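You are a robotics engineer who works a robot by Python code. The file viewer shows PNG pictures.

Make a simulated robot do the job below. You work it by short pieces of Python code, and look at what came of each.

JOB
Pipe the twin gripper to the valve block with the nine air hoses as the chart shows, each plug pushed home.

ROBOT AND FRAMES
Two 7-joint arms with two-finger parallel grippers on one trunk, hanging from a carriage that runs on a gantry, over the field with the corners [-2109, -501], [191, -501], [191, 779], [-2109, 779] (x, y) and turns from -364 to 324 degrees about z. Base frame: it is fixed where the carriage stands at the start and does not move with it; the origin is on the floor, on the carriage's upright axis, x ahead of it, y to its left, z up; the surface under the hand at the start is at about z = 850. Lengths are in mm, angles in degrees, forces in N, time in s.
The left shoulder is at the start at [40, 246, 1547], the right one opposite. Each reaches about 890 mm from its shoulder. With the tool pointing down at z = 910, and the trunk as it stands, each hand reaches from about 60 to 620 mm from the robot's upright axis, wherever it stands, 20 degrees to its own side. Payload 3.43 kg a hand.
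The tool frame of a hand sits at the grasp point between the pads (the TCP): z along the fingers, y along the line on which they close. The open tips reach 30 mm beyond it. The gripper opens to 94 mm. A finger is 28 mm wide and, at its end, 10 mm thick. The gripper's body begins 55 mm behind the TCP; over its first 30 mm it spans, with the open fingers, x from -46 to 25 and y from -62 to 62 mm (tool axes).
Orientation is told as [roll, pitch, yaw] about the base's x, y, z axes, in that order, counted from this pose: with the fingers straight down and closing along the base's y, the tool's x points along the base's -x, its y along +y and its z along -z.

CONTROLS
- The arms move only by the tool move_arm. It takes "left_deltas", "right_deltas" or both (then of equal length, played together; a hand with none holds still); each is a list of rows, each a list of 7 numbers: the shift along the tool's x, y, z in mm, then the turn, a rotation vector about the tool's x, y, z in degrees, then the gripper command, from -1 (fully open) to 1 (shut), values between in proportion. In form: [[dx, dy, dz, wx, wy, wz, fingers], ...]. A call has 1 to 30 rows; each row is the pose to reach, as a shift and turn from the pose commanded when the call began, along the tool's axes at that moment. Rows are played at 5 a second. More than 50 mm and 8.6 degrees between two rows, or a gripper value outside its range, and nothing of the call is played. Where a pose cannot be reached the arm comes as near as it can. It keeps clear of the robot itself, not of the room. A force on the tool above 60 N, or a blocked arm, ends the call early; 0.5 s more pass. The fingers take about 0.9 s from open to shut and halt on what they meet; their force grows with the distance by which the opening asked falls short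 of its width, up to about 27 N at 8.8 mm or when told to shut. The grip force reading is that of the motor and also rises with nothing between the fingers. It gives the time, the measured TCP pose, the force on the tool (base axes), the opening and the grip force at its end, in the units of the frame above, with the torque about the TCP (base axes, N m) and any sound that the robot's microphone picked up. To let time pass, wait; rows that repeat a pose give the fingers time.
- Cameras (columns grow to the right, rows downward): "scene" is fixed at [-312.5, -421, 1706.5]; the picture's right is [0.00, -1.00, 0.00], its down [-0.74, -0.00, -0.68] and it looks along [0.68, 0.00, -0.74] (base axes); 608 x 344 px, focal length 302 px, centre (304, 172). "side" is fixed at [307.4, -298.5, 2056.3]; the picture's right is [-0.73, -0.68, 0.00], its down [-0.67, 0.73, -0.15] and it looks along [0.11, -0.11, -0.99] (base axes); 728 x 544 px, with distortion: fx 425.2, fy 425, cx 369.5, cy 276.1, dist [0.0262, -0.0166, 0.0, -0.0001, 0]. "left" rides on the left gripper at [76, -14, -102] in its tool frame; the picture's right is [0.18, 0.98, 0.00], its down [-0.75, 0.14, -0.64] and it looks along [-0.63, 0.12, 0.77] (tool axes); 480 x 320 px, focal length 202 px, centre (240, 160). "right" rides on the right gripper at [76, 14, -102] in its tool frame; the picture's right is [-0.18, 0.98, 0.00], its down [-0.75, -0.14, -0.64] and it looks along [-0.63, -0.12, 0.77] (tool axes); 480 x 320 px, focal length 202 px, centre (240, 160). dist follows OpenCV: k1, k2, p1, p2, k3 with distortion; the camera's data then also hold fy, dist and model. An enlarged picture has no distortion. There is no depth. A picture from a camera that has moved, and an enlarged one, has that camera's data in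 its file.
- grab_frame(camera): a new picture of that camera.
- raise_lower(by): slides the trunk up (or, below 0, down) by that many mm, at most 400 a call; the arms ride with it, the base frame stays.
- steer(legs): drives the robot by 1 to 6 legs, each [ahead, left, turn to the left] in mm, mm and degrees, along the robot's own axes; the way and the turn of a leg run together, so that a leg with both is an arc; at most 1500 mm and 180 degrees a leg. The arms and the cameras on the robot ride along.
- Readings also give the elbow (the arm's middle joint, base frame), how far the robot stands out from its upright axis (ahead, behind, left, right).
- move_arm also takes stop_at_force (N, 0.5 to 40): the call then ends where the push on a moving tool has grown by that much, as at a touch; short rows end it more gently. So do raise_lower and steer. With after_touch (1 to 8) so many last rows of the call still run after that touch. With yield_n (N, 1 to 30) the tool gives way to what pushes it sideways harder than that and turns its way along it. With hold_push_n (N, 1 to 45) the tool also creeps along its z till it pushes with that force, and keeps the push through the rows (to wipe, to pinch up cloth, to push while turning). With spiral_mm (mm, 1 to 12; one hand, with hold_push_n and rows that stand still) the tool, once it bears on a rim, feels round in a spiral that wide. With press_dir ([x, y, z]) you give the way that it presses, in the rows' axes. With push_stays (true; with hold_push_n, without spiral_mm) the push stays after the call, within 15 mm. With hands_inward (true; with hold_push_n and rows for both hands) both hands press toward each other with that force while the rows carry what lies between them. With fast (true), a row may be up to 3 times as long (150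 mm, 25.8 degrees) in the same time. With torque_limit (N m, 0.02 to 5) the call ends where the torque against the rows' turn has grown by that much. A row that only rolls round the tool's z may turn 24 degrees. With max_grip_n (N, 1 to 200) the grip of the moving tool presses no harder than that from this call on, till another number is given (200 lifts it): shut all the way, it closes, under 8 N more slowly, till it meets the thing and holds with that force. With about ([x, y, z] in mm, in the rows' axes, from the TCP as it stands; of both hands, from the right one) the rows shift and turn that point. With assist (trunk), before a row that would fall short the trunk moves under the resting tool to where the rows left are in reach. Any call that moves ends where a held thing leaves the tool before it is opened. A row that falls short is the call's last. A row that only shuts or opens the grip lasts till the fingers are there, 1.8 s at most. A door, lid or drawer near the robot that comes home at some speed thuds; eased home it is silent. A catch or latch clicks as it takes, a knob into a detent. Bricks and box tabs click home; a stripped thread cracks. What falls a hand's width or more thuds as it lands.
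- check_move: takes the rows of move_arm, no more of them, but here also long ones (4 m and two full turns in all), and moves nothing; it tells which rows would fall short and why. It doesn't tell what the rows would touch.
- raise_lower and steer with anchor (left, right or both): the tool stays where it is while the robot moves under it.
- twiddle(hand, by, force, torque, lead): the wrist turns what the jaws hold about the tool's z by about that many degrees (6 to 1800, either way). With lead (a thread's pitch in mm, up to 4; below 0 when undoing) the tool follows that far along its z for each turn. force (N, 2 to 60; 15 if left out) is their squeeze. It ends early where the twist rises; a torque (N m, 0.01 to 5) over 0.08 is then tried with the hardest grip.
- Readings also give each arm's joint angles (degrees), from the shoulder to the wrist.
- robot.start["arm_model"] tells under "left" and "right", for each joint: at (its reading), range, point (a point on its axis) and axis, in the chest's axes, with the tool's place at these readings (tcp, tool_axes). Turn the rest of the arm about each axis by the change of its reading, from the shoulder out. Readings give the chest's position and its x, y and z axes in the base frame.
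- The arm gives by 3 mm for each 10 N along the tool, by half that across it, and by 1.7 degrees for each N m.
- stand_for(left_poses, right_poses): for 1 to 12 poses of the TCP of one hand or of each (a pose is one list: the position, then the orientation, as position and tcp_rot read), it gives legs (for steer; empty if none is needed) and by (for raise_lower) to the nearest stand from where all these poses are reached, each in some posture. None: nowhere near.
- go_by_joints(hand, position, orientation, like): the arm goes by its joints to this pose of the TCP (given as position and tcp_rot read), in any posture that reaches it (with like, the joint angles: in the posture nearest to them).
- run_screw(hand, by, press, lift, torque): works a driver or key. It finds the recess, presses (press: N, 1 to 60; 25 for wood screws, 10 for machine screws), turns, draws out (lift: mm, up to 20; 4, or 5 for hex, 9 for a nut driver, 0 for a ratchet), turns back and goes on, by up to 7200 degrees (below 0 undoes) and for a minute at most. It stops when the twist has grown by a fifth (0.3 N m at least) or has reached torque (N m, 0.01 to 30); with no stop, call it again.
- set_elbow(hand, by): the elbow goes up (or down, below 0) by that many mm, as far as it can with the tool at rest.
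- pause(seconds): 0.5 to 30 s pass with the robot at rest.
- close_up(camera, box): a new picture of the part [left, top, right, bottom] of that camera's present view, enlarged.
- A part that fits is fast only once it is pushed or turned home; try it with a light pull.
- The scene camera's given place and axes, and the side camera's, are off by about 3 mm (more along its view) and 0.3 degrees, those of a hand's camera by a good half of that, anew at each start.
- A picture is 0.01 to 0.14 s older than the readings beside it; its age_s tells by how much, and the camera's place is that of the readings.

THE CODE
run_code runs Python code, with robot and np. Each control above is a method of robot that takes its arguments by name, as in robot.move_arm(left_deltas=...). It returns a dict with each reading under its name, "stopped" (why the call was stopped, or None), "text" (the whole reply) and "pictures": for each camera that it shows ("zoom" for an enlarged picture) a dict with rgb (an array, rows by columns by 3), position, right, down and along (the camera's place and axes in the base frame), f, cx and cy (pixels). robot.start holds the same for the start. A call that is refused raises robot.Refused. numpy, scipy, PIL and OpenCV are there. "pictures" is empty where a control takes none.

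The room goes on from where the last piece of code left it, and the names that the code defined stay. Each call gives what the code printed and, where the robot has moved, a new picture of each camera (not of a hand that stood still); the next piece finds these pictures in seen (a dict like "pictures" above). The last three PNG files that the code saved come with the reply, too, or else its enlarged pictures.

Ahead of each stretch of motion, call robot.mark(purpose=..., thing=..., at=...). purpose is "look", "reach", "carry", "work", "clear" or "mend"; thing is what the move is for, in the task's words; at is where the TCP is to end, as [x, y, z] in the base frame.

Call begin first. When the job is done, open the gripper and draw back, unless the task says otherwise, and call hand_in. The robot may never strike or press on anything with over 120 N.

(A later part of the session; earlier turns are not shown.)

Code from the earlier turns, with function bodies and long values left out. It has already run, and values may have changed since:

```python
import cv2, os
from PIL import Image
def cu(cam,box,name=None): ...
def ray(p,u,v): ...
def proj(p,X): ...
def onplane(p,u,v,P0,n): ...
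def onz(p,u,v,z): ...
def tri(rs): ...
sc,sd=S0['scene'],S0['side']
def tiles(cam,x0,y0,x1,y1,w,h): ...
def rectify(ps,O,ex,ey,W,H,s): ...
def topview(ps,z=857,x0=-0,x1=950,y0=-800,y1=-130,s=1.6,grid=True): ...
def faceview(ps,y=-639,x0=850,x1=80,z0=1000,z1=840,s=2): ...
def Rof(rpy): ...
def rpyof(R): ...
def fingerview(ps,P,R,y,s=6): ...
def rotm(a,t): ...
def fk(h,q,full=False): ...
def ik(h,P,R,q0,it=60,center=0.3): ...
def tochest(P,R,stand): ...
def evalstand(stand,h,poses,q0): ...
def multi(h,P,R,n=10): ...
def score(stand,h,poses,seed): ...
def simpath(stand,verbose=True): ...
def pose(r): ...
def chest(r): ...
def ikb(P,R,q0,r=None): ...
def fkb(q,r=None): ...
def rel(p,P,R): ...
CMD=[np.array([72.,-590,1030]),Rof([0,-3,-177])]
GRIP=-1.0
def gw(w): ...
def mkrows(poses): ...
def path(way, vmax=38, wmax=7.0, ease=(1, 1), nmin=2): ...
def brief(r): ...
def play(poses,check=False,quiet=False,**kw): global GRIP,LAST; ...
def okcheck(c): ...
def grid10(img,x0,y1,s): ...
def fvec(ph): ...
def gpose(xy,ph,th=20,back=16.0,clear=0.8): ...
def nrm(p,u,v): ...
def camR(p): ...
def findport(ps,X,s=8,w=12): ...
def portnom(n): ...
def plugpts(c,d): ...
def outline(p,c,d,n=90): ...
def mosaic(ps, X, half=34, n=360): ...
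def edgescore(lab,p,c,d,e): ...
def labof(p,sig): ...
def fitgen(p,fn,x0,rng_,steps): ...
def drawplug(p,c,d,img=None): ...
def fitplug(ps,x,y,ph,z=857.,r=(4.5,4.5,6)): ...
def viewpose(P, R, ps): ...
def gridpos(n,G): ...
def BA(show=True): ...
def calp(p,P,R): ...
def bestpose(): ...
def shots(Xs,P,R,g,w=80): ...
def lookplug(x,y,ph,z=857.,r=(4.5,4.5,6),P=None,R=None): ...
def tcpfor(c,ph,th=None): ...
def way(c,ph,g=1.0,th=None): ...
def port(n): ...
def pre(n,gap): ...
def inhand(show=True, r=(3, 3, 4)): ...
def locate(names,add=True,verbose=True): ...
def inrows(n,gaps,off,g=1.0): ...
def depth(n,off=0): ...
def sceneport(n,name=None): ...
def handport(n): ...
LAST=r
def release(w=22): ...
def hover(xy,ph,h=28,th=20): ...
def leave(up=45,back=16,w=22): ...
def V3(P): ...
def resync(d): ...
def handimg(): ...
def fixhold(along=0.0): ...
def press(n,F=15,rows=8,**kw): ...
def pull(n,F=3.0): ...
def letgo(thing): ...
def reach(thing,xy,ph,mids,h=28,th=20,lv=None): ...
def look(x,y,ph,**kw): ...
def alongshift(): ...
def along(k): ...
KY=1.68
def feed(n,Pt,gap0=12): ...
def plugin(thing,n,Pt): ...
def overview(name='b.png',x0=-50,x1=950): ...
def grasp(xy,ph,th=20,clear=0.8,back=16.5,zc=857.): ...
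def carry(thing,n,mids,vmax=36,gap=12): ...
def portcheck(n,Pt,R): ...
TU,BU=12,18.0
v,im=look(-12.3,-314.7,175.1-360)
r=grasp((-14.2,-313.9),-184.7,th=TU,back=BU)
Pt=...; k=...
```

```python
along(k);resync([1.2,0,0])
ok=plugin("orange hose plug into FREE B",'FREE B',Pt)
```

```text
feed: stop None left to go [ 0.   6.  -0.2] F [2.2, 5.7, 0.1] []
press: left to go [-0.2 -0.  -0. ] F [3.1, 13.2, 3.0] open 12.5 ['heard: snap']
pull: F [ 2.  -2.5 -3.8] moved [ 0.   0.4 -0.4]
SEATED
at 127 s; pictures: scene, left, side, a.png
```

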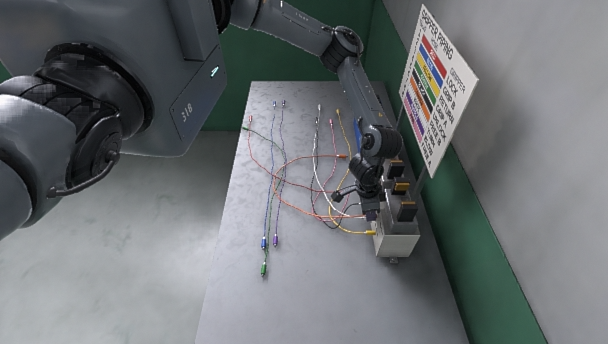

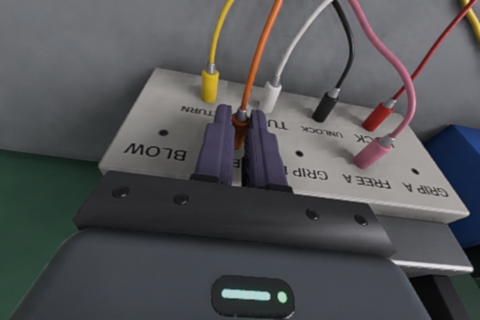

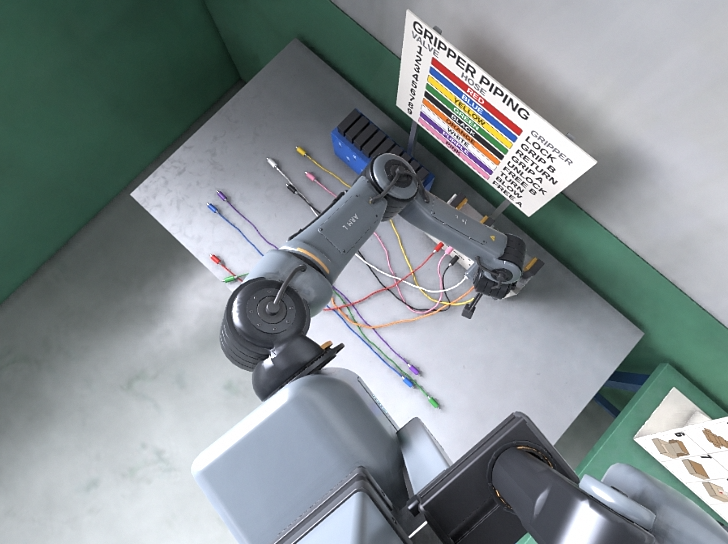

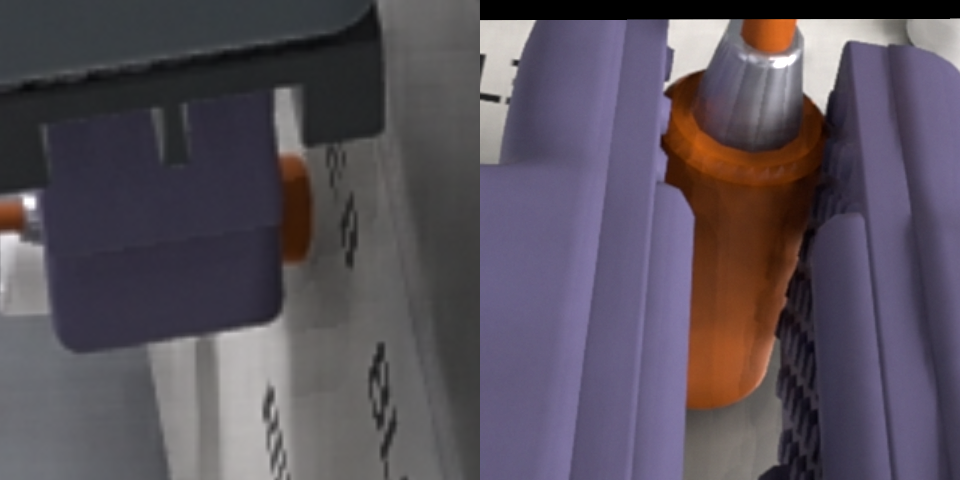

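```python
letgo("orange hose plug in FREE B")
r=reach("green hose, gripper-side plug",(72.5,-296.5),177-360,[(140,-470,1000,-135)],th=TU,lv=leave(up=35,back=10))
v,im=look(72.5,-296.5,177-360)
Image.fromarray(np.hstack([im,cv2.resize(sceneport('FREE B'),(360,360))])).save('a.png')
```

```text
17 rows
t 132.4 stop None P [  82.3 -298.2  908.6] rot [-0.1, -11.7, 176.9] dP [ 1.3 -1.3 -2.5] F [-0.5, 1.1, -0.6] T [-0.02, -0.02, 0.03] open 24.3 0.1 q [54, -2, -123, 95, -46, -40, 94]
   | left joints allow a turn about the tool's z of: [290.0, -250.0]
plug [  72.5 -300.5 -183.9] 5.68 pose-CMD [ 1.2 -0.9 -1. ]
at 132 s; pictures: scene, left, side, a.png
```

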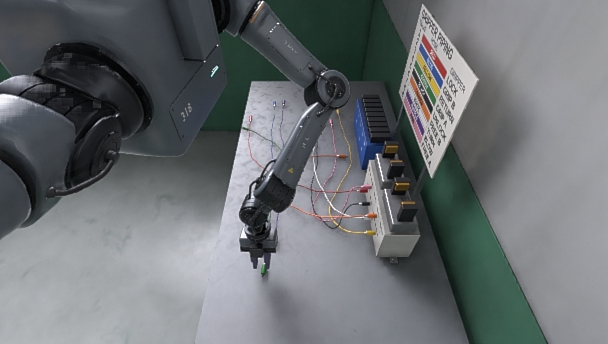

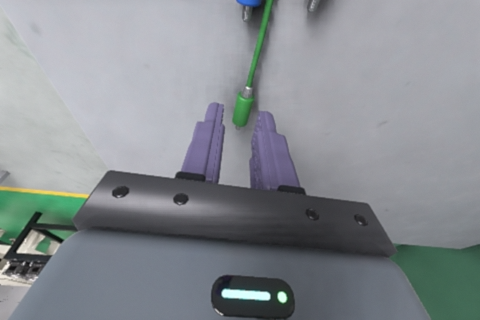

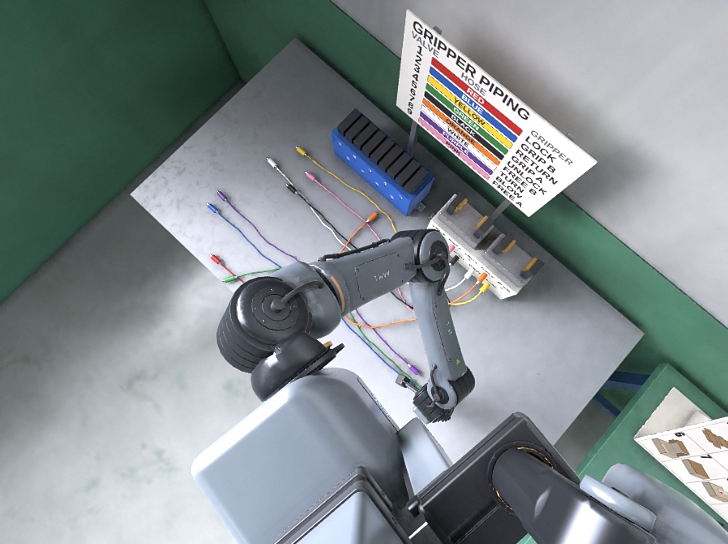

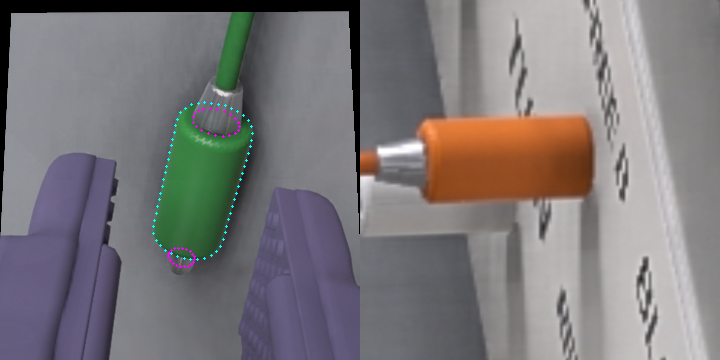

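```python
r=grasp((72.3,-300.5),-183.9,th=TU,back=BU)
assert 11.5<r['left_opening']<13.6
Pt,k=carry("green hose plug to GRIP A",'GRIP A',[(78,-303,900,-183),(150,-330,1000,-168),(300,-470,1005,-122),(367,-578,962,-94)],vmax=33)
```

```text
t 135.4 stop None P [  81.3 -301.4  883.3] rot [-0.2, -11.9, 176.1] dP [-0.3 -1.2  0.5] F [-0.3, -0.4, 0.4] T [0.0, -0.02, 0.01] open 12.5 26.6 q [52, -2, -125, 90, -42, -38, 88]
   | left joints allow a turn about the tool's z of: [280.0, -250.0]
first [ 1.2 -1.   0.4] grasp pose-aim [-1.2 -0.7  0.6]
20 rows
t 139.8 stop None P [ 374.3 -595.   969.1] rot [-0.1, -12.3, -90.2] dP [2.  0.9 1.2] F [0.4, 0.8, -1.1] T [0.01, 0.0, 0.01] open 12.5 27.2 q [66, 48, -107, 102, -50, -33, 145]
   | left joints allow a turn about the tool's z of: [330.0, -30.0]
along -1.5
ports seen minus model [('3', [0.6, -0.1]), ('4', [0.6, -0.1]), ('5', [0.5, -0.1]), ('7', [0.5, -0.1]), ('8', [0.5, -0.1]), ('9', [0.5, -0.1]), ('GRIP B', [0.3, 0.1])]
hand-CMD: read [1.4 0.3 2.1] by ports [1.1 0.1 2. ] rot [-0.35, 0.04, -0.23]
at 140 s; pictures: scene, left, side, a.png
```

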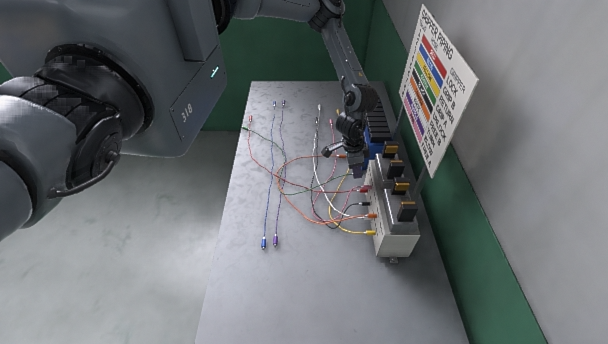

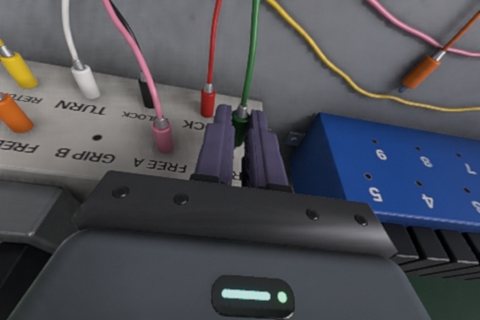

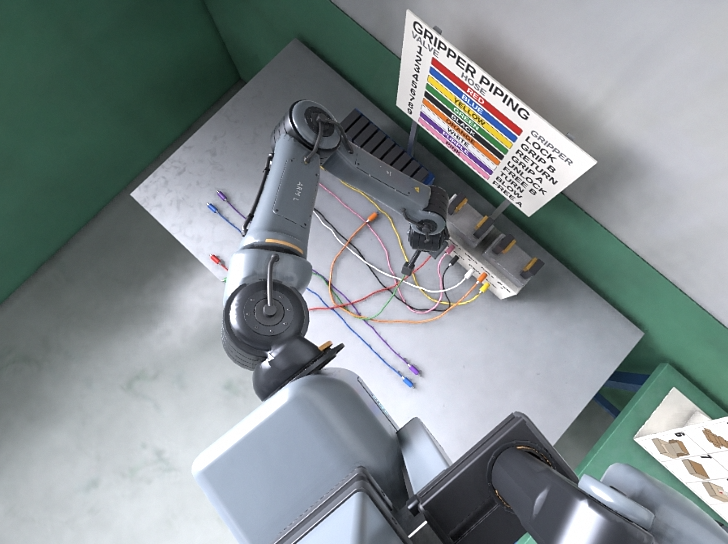

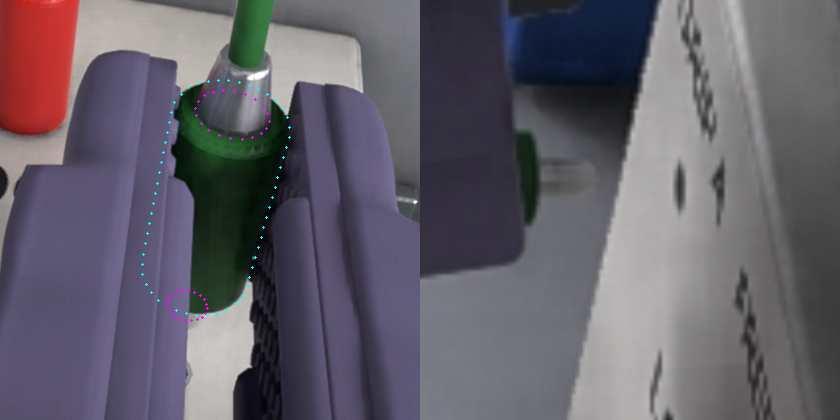

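```python
along(k);resync([0.7,0,0.5]);print(LAST['left_elbow'])
ok=plugin("green hose plug into GRIP A",'GRIP A',Pt)
```

```text
[617.0, -480.6, 1379.7]
feed: stop None left to go [-0.2  7.1  0.2] F [3.6, 6.4, 4.5] []
press: left to go [ 0.5 -1.  -0.3] F [3.7, 13.8, 6.8] open 12.5 ['heard: snap']
pull: F [ 4.3 -1.1  1.4] moved [-0.2  0.4 -0.3]
NOT SEATED
at 146 s; pictures: scene, left, side, a.png
```

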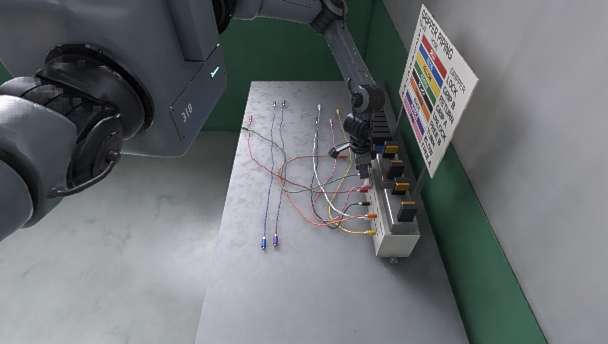

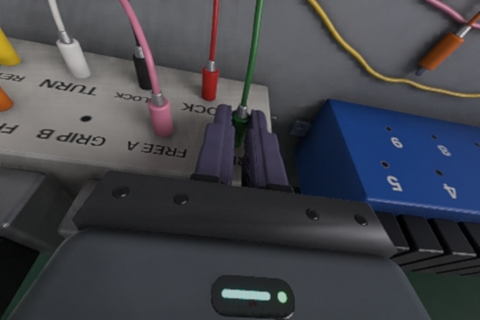

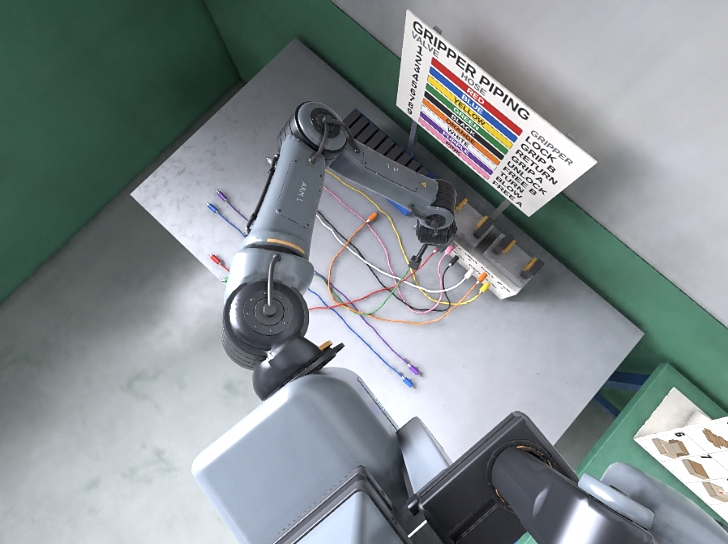

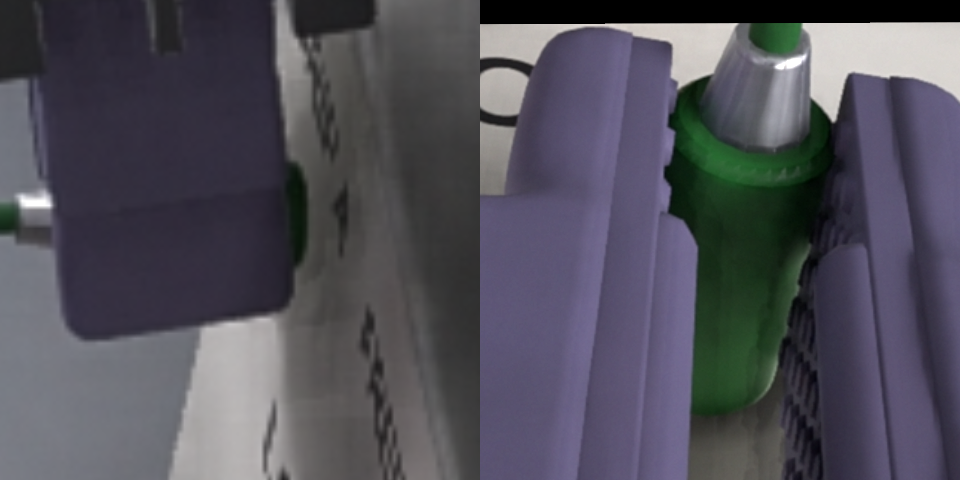

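```python
def pull(n,F=3.2):
    P0=pose(LAST)[0];Fy=LAST['left_contact_force'][1]
    for it in range(2):
        d=(Fy+F)/KY;b=CMD[0].copy()
        r=play([(b+[0,d*k,0],CMD[1].copy(),1) for k in ((0.3,0.65,0.9,1,1,1) if d>3 else (0.6,1,1,1))],quiet=True)
        f=np.array(r.get('left_mean force'));P=pose(r)[0];Fy=f[1]
        print('pull: F',f,'moved',P-P0)
        if f[1]<-1.8 or (P-P0)[1]>1.5: break
    ok=f[1]<-1.8 and (P-P0)[1]<1.5
    if ok: CMD[0]=np.array([CMD[0][0],bestpose()[0][1]-f[1]/KY,CMD[0][2]])
    return ok
print(pull('GRIP A'))
```

```text
pull: F [ 3.3 -1.4  2.1] moved [0.1 0.  0. ]
pull: F [ 3.3 -3.6  0.9] moved [ 0.   0.  -0.1]
True
at 147 s; pictures: scene, side
```

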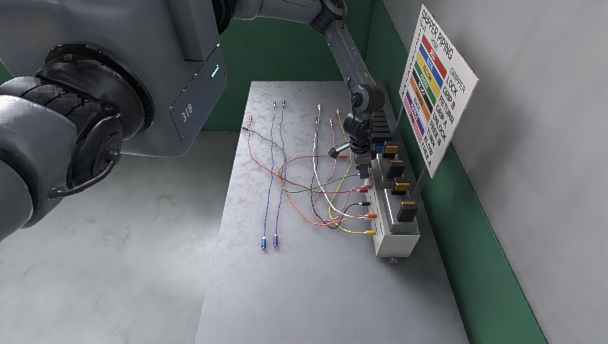

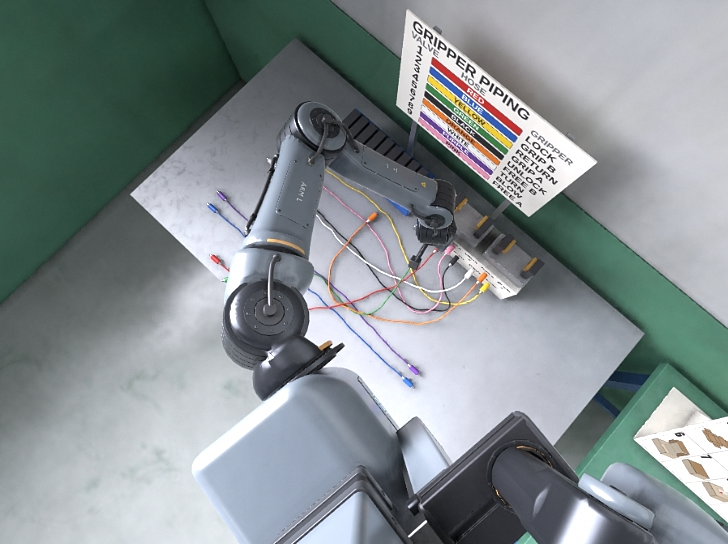

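```python
letgo("green hose plug in GRIP A")
r=reach("purple hose, gripper-side plug",(168,-329),181-360,[(270,-470,1010,-135)],th=TU,lv=leave(up=35,back=10))
v,im=look(168,-329,181-360)
Image.fromarray(np.hstack([im,cv2.resize(sceneport('GRIP A'),(360,360))])).save('a.png')
```

```text
16 rows
t 152.7 stop None P [ 177.2 -325.8  910.6] rot [-0.1, -12.0, -178.8] dP [ 0.7  3.1 -0.5] F [0.1, -0.7, -0.6] T [-0.01, -0.01, -0.01] open 23.6 0.1 q [56, 17, -124, 108, -39, -44, 85]
   | left joints allow a turn about the tool's z of: [280.0, -260.0]
plug [ 169.5 -328.6 -179.7] 5.88 pose-CMD [ 0.8  1.2 -0.1]
at 153 s; pictures: scene, left, side, a.png
```

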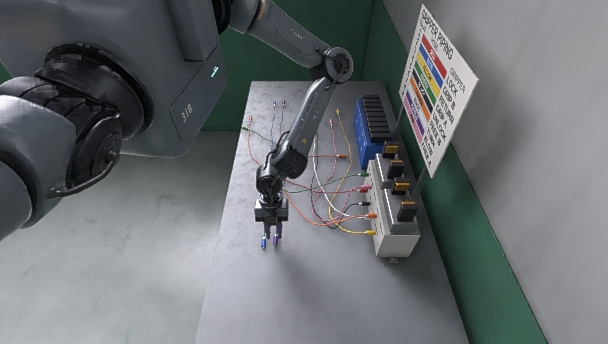

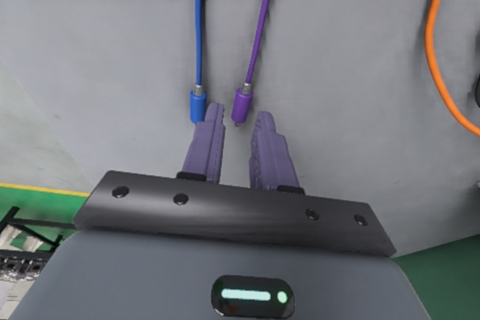

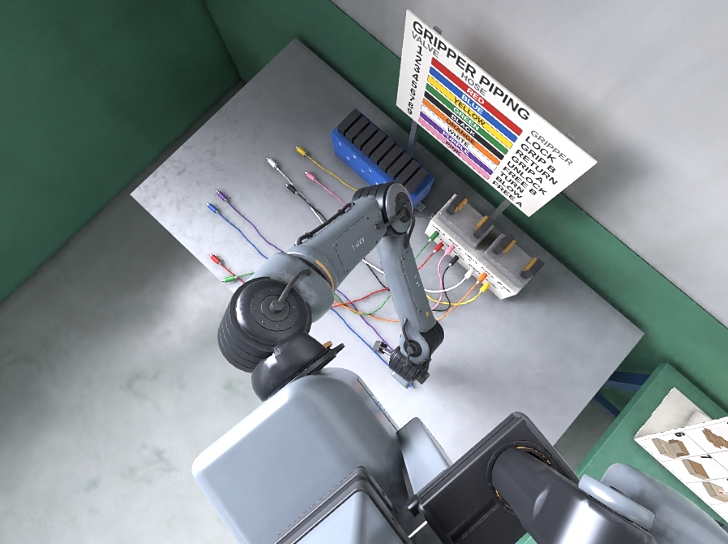

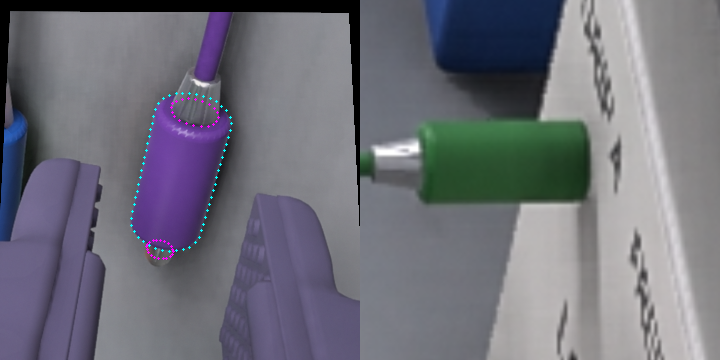

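```python
r=grasp((169.0,-328.6),-179.5,th=TU,back=BU)
assert 11.5<r['left_opening']<13.6
Pt,k=carry("purple hose plug to BLOW",'BLOW',[(165,-338,885,-172),(135,-450,935,-130),(143,-560,946,-97)],vmax=24)
print(LAST['left_elbow'])
```

```text
t 156.0 stop None P [ 179.3 -328.   883.1] rot [-0.1, -11.9, -179.5] dP [-1.2  1.9  0.5] F [-0.1, -0.3, -0.4] T [-0.02, 0.01, 0.0] open 12.9 26.8 q [54, 16, -127, 103, -33, -42, 81]
   | left joints allow a turn about the tool's z of: [270.0, -260.0]
first [-0.9  1.4  1. ] grasp pose-aim [-0.3  0.  -0. ]
17 rows
t 159.9 stop None P [ 146.1 -594.4  966.3] rot [0.1, -12.1, -89.9] dP [-2.2  1.5 -1.6] F [0.1, -0.2, -0.4] T [0.03, 0.02, -0.07] open 12.9 27.7 q [55, 13, -88, 78, -70, -43, 155]
   | left joints allow a turn about the tool's z of: [360.0, -180.0]
along 0.5
ports seen minus model [('GRIP B', [-0.1, -0.2])]
hand-CMD: read [-2.6  1.3 -0.5] by ports [-2.4  1.2 -0.3] rot [-0.22, -0.13, 0.07]
[429.9, -503.2, 1295.3]
at 160 s; pictures: scene, left, side, a.png
```

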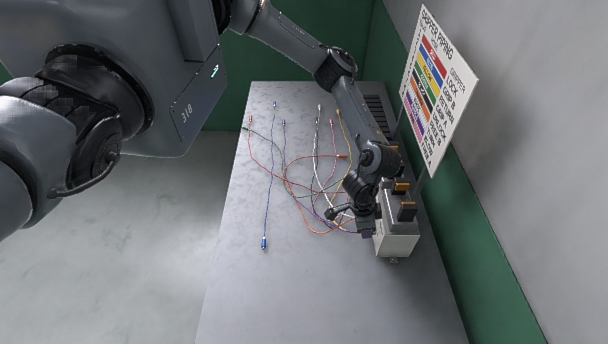

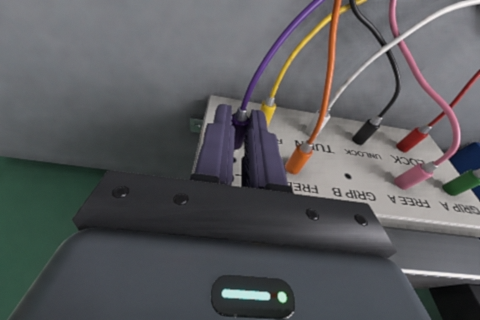

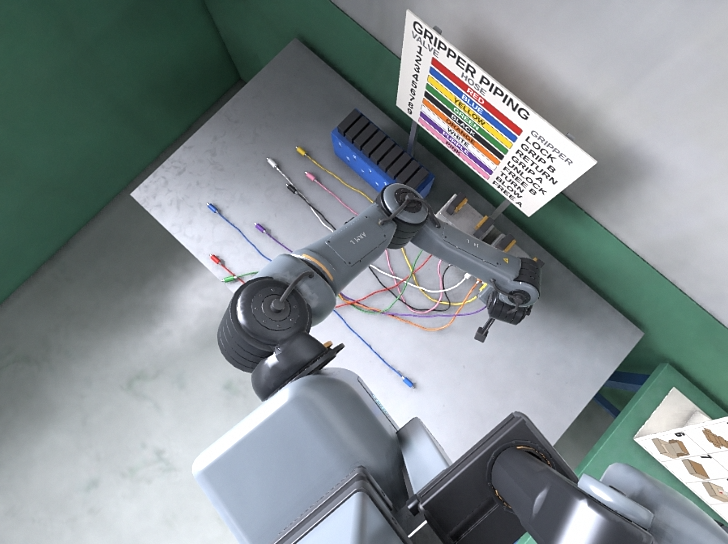

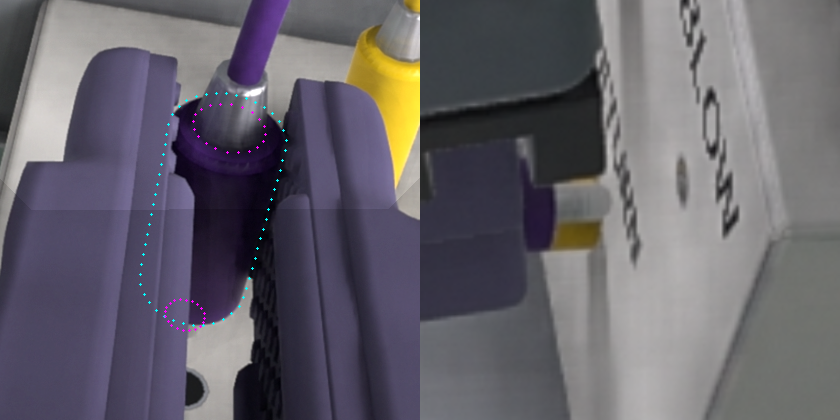

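```python
def soft(Pt,gain=0.65):
    d=Pt-CMD[0];d=np.array([d[0]*gain,d[1],0.7+(d[2]-0.7)*gain]);Pn=CMD[0]+d
    resync([0.6*d[0],0.5*d[1],0.5*(d[2]-0.7)]);return Pn
along(k)
ok=plugin("purple hose plug into BLOW",'BLOW',soft(Pt))
```

```text
feed: stop None left to go [1.3 6.1 0.3] F [0.8, 6.5, 0.8] []
press: left to go [ 0.6 -0.  -0.1] F [1.9, 13.0, 3.8] open 12.9 ['heard: snap']
pull: F [-0.5 -3.9 -2.4] moved [-0.1  0.4 -0.4]
SEATED
at 166 s; pictures: scene, left, side, a.png
```

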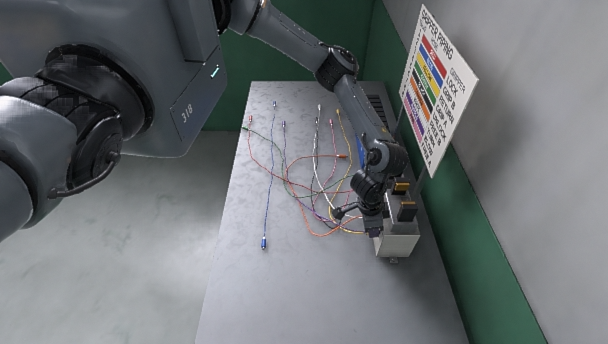

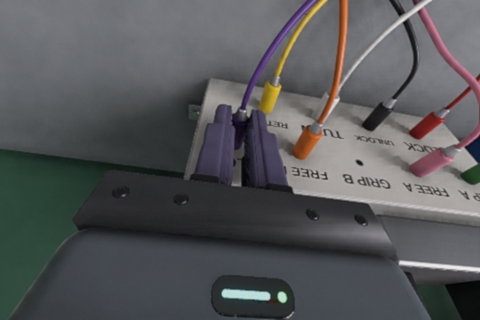

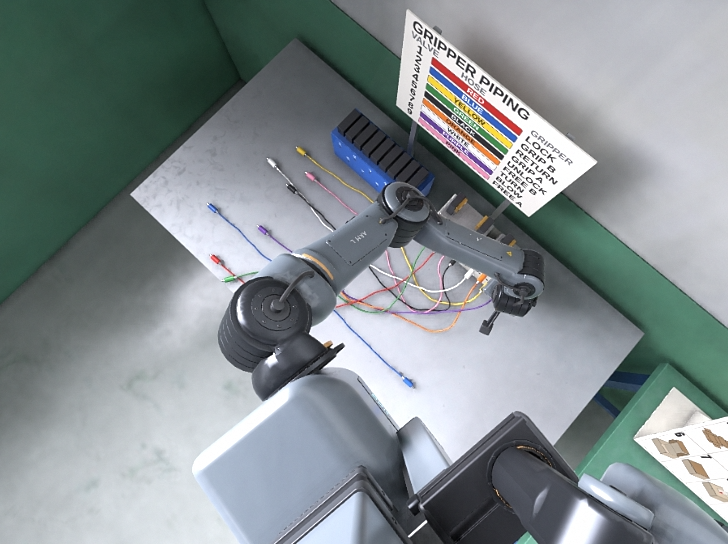

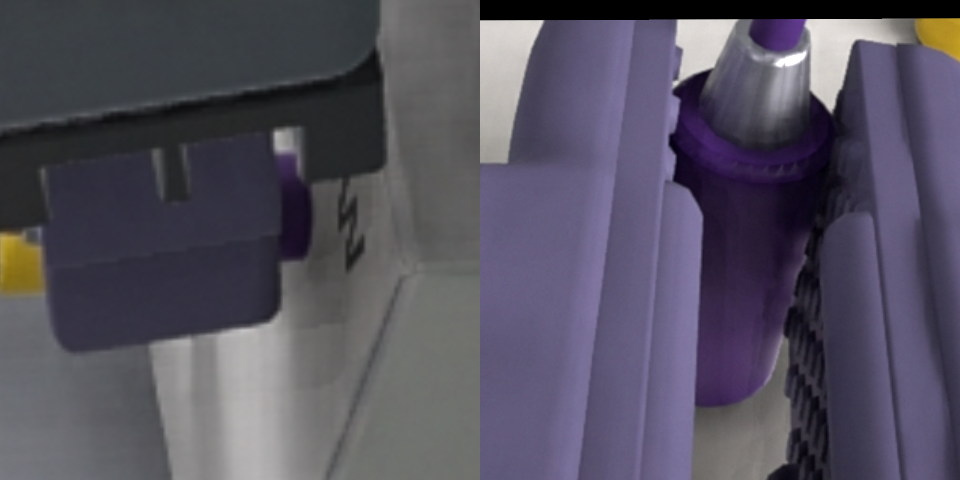

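```python
letgo("purple hose plug in BLOW")
r=reach("blue hose, gripper-side plug",(159,-292),182-360,[(140,-470,1010,-132)],th=TU,lv=leave(up=35,back=10))
v,im=look(159,-292,182-360)
Image.fromarray(np.hstack([im,cv2.resize(sceneport('BLOW'),(360,360))])).save('a.png');T=overview()
```

```text
16 rows
t 171.3 stop None P [ 167.1 -291.5  909. ] rot [-0.2, -12.1, -178.1] dP [-0.4  0.2 -2.1] F [0.4, -0.5, -0.4] T [-0.02, 0.04, -0.02] open 23.8 0.0 q [48, 16, -120, 108, -41, -50, 85]
   | left joints allow a turn about the tool's z of: [280.0, -260.0]
plug [ 159.4 -293.5 -178.8] 5.66 pose-CMD [-1.1  0.4 -0.7]
at 171 s; pictures: scene, left, side, a.png, b.png
```

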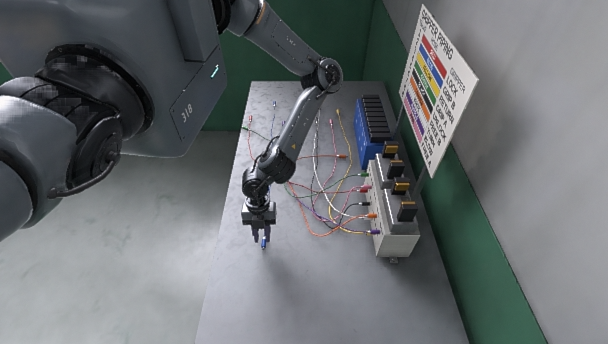

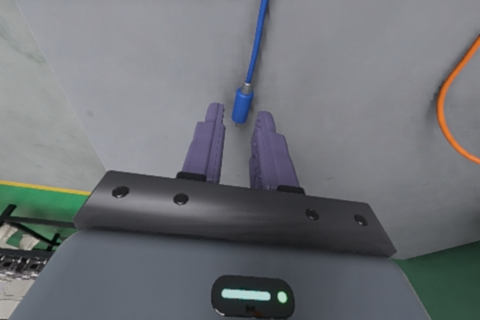

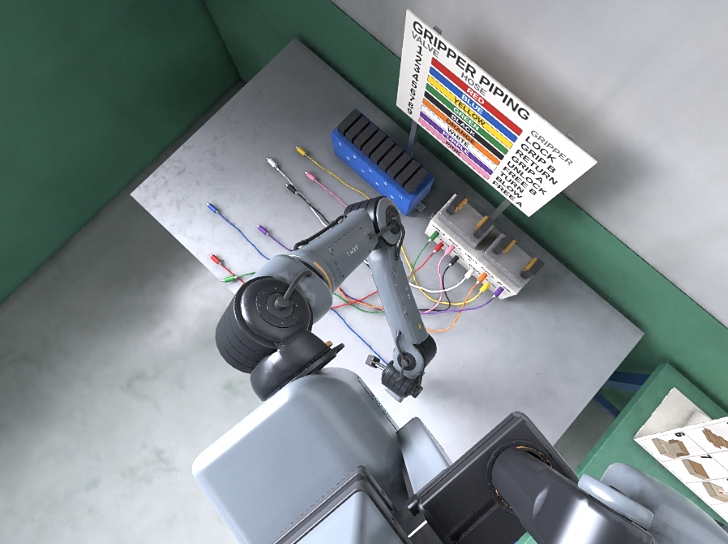

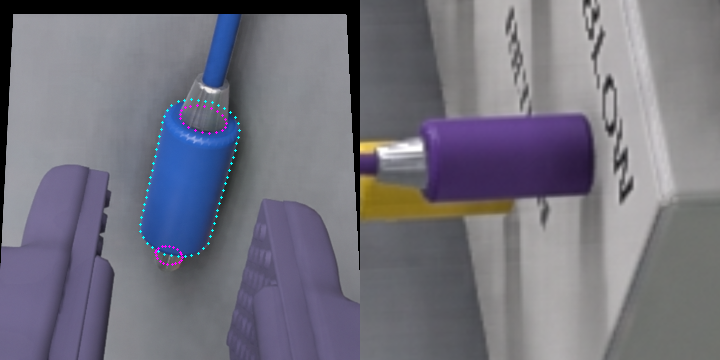

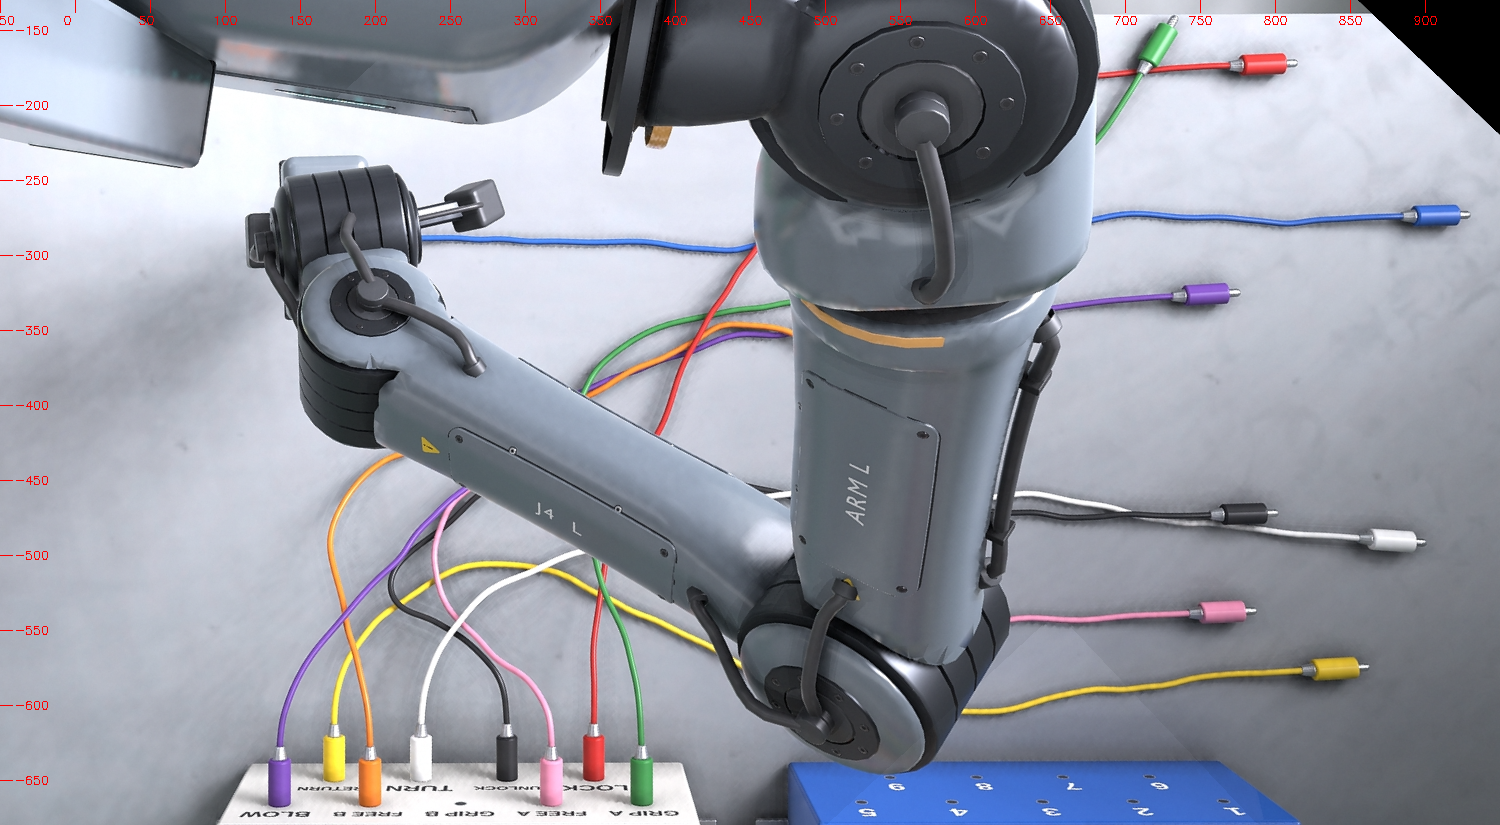

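```python
r=grasp((159.0,-293.5),-178.7,th=TU,back=BU)
assert 11.5<r['left_opening']<13.6
Pt,k=carry("blue hose plug to GRIP B",'GRIP B',[(163,-300,895,-173),(205,-410,975,-135),(252,-555,985,-97),(260,-596,955,-90)],vmax=27)
print(LAST['left_elbow'])
```

```text
t 174.3 stop None P [ 170.4 -295.6  882.3] rot [-0.2, -12.0, -178.8] dP [ 0.8 -0.2 -0.9] F [-0.1, -0.5, -0.3] T [0.0, -0.01, -0.01] open 12.4 26.9 q [48, 16, -124, 103, -34, -48, 80]
   | left joints allow a turn about the tool's z of: [270.0, -260.0]
first [-0.1  2.1 -0.3] grasp pose-aim [ 0.2 -2.6 -0.1]
18 rows
t 178.3 stop None P [ 260.3 -597.2  965.4] rot [0.2, -11.9, -89.9] dP [ 0.  -1.3 -2.5] F [0.1, 0.0, -0.2] T [0.01, -0.03, -0.04] open 12.4 26.4 q [54, 31, -89, 92, -65, -42, 150]
   | left joints allow a turn about the tool's z of: [350.0, -210.0]
along 0.25
ports seen minus model [('5', [1.1, -0.0]), ('9', [1.4, -0.2])]
hand-CMD: read [-0.8 -0.9 -1.7] by ports [-1.1 -1.3 -2. ] rot [0.06, -0.17, 0.07]
[535.5, -487.5, 1308.6]
at 178 s; pictures: scene, left, side, a.png
```

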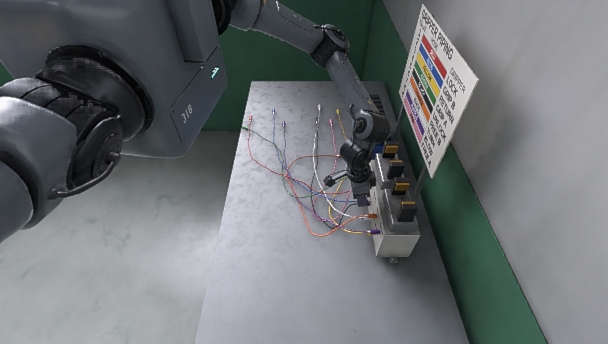

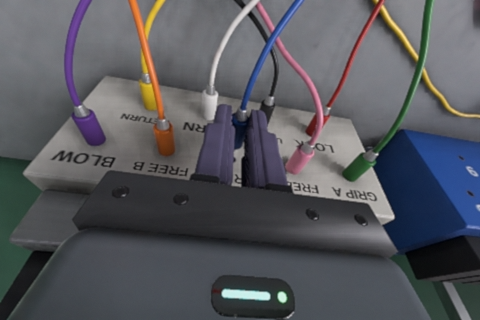

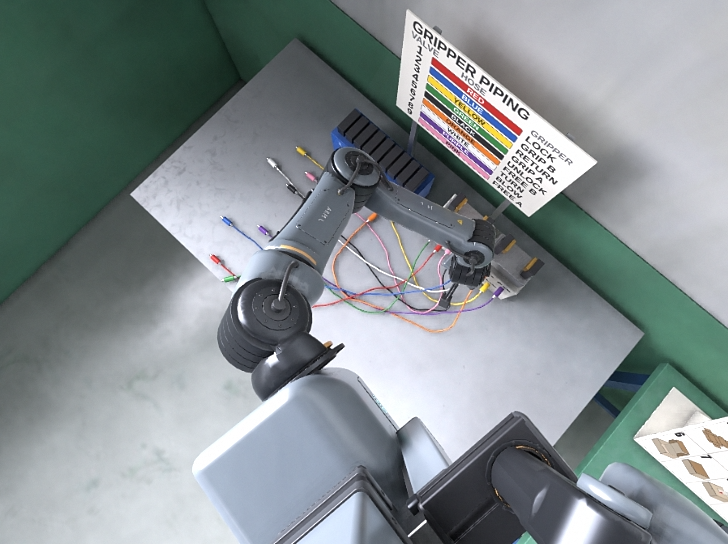

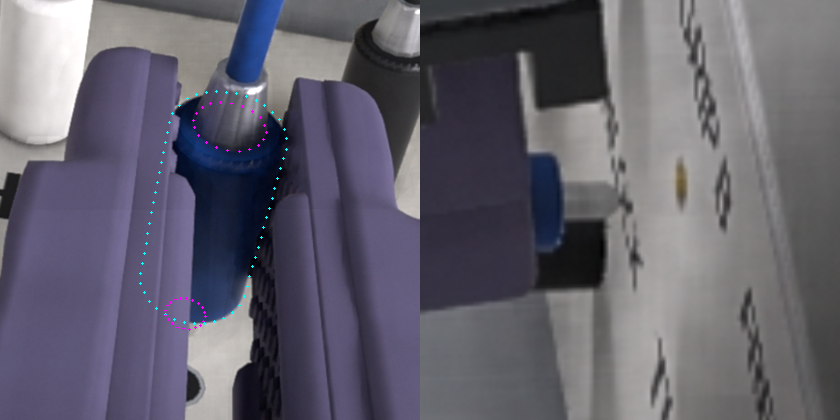

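```python
Image.fromarray(portcheck('GRIP B',Pt,bestpose()[1])).save('b.png')
along(k)
ok=plugin("blue hose plug into GRIP B",'GRIP B',soft(Pt,0.8))
```

```text
feed: stop None left to go [-0.4  6.5  0.3] F [-1.0, 4.0, -3.1] []
press: left to go [0.2 0.1 0.9] F [0.2, 12.3, 0.6] open 12.6 ['heard: snap']
pull: F [-1.1 -4.6 -7.8] moved [-0.1  0.4 -0.3]
SEATED
at 184 s; pictures: scene, left, side, b.png, a.png
```

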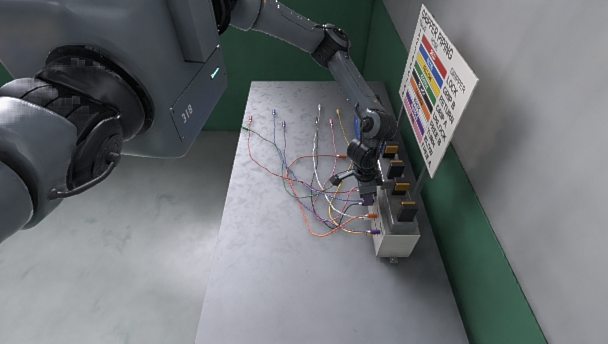

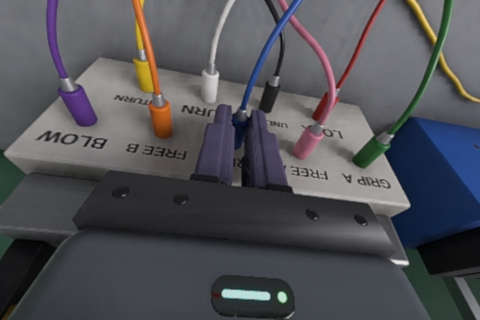

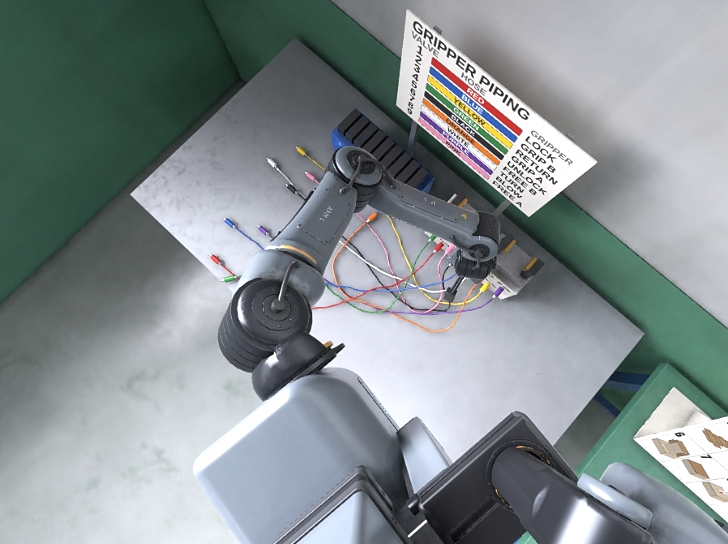

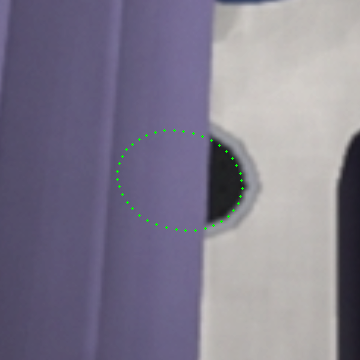

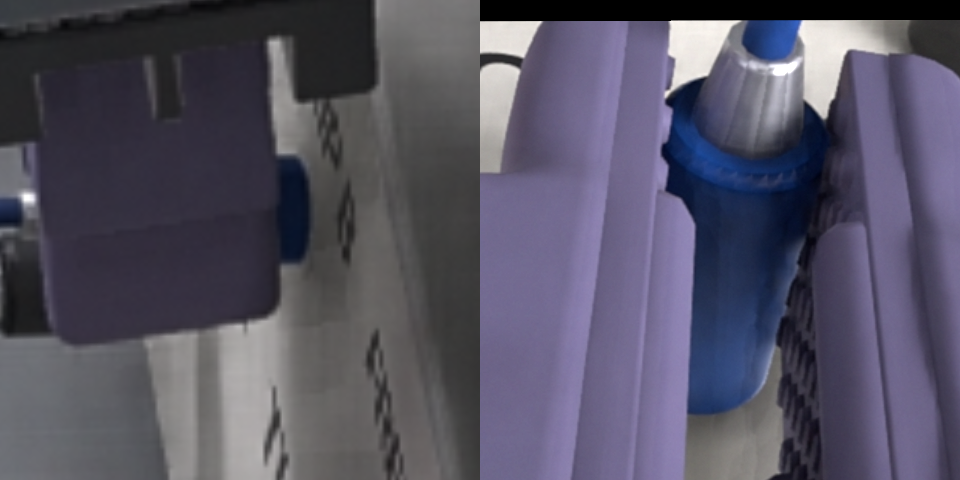

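```python
T=overview('b.png',x0=300,x1=950)
def sidefit(c,x,y,ph):
    X=np.array([x,y,857.]);u,v=proj(sd,X)
    t=cu('side',[float(u-60),float(v-45),float(u+60),float(v+45)])
    v,s_,im=fitplug([t],x,y,ph,r=(9,9,12));print(c,v,round(s_,1));return v,im
FAR={};ims=[]
for c,g in {'orange':(544,-569,-94),'pink':(765,-538,0),'black':(778,-472,0),'white':(878,-490,-3),'yellow':(839,-576,2),'purple':(745,-326,2),'blue':(840,-277,0),'green':(722,-160,60),'red':(792,-173,0)}.items():
    FAR[c],im=sidefit(c,*g);ims.append(im)
ims.append(im*0)
Image.fromarray(np.vstack([np.hstack(ims[:5]),np.hstack(ims[5:])])).resize((1500,600)).save('a.png')
def chk(ws):
    ps=[(np.array(w[:3],float),Rof([0,-w[4],w[3]]),GRIP) for w in ws]
    print(robot.check_move(left_deltas=mkrows(ps))['text'])
def W(c,th):
    P,R=gpose(FAR[c][:2],FAR[c][2],th);return [(*(P+[0,0,80]),FAR[c][2],th),(*P,FAR[c][2],th),(*(P+[0,0,80]),FAR[c][2],th)]
def WP(n,th): return [(port(n)[0],-580,990,-90,th),(port(n)[0],-612,port(n)[2]+26,-90,th),(port(n)[0],-590,1010,-90,th)]
chk([(260,-600,1010,-90,12)]+W('orange',18)+WP('6',18)+W('pink',18)+WP('9',18)+W('black',12)+WP('5',12)+W('white',18)+WP('7',18))
chk([(260,-600,1010,-90,12)]+WP('7',18)+W('purple',18)+WP('8',18)+W('green',12)+WP('4',12))
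chk([(260,-600,1010,-90,12)]+WP('4',12)+W('yellow',12)+WP('3',12)+W('blue',12)+WP('2',12)+W('red',12)+WP('1',12))
```

```text
orange [ 547.1 -570.3  -94.9] 6.4
pink [ 764.3 -537.8    2.3] 5.5
black [ 778.7 -472.3    1.7] 6.1
white [ 877.5 -490.1   -4. ] 6.7
yellow [ 839.4 -575.6    3.4] 6.4
purple [ 752.3 -326.2    3.6] 6.0
blue [ 839.7 -275.4    4.2] 6.1
green [ 722.3 -160.    57.9] 5.9
red [ 791.2 -172.5    2.4] 6.8
every row is in reach
left hand would fall short: row 11, 14 (row 11: the arm would meet the robot's body; short by 205.0 mm and 69.0 degrees; another posture of the arm reaches the last pose; with assist the robot looks for a place from which the rows are in reach)
every row is in reach
at 184 s; pictures: scene, side, b.png, a.png
```

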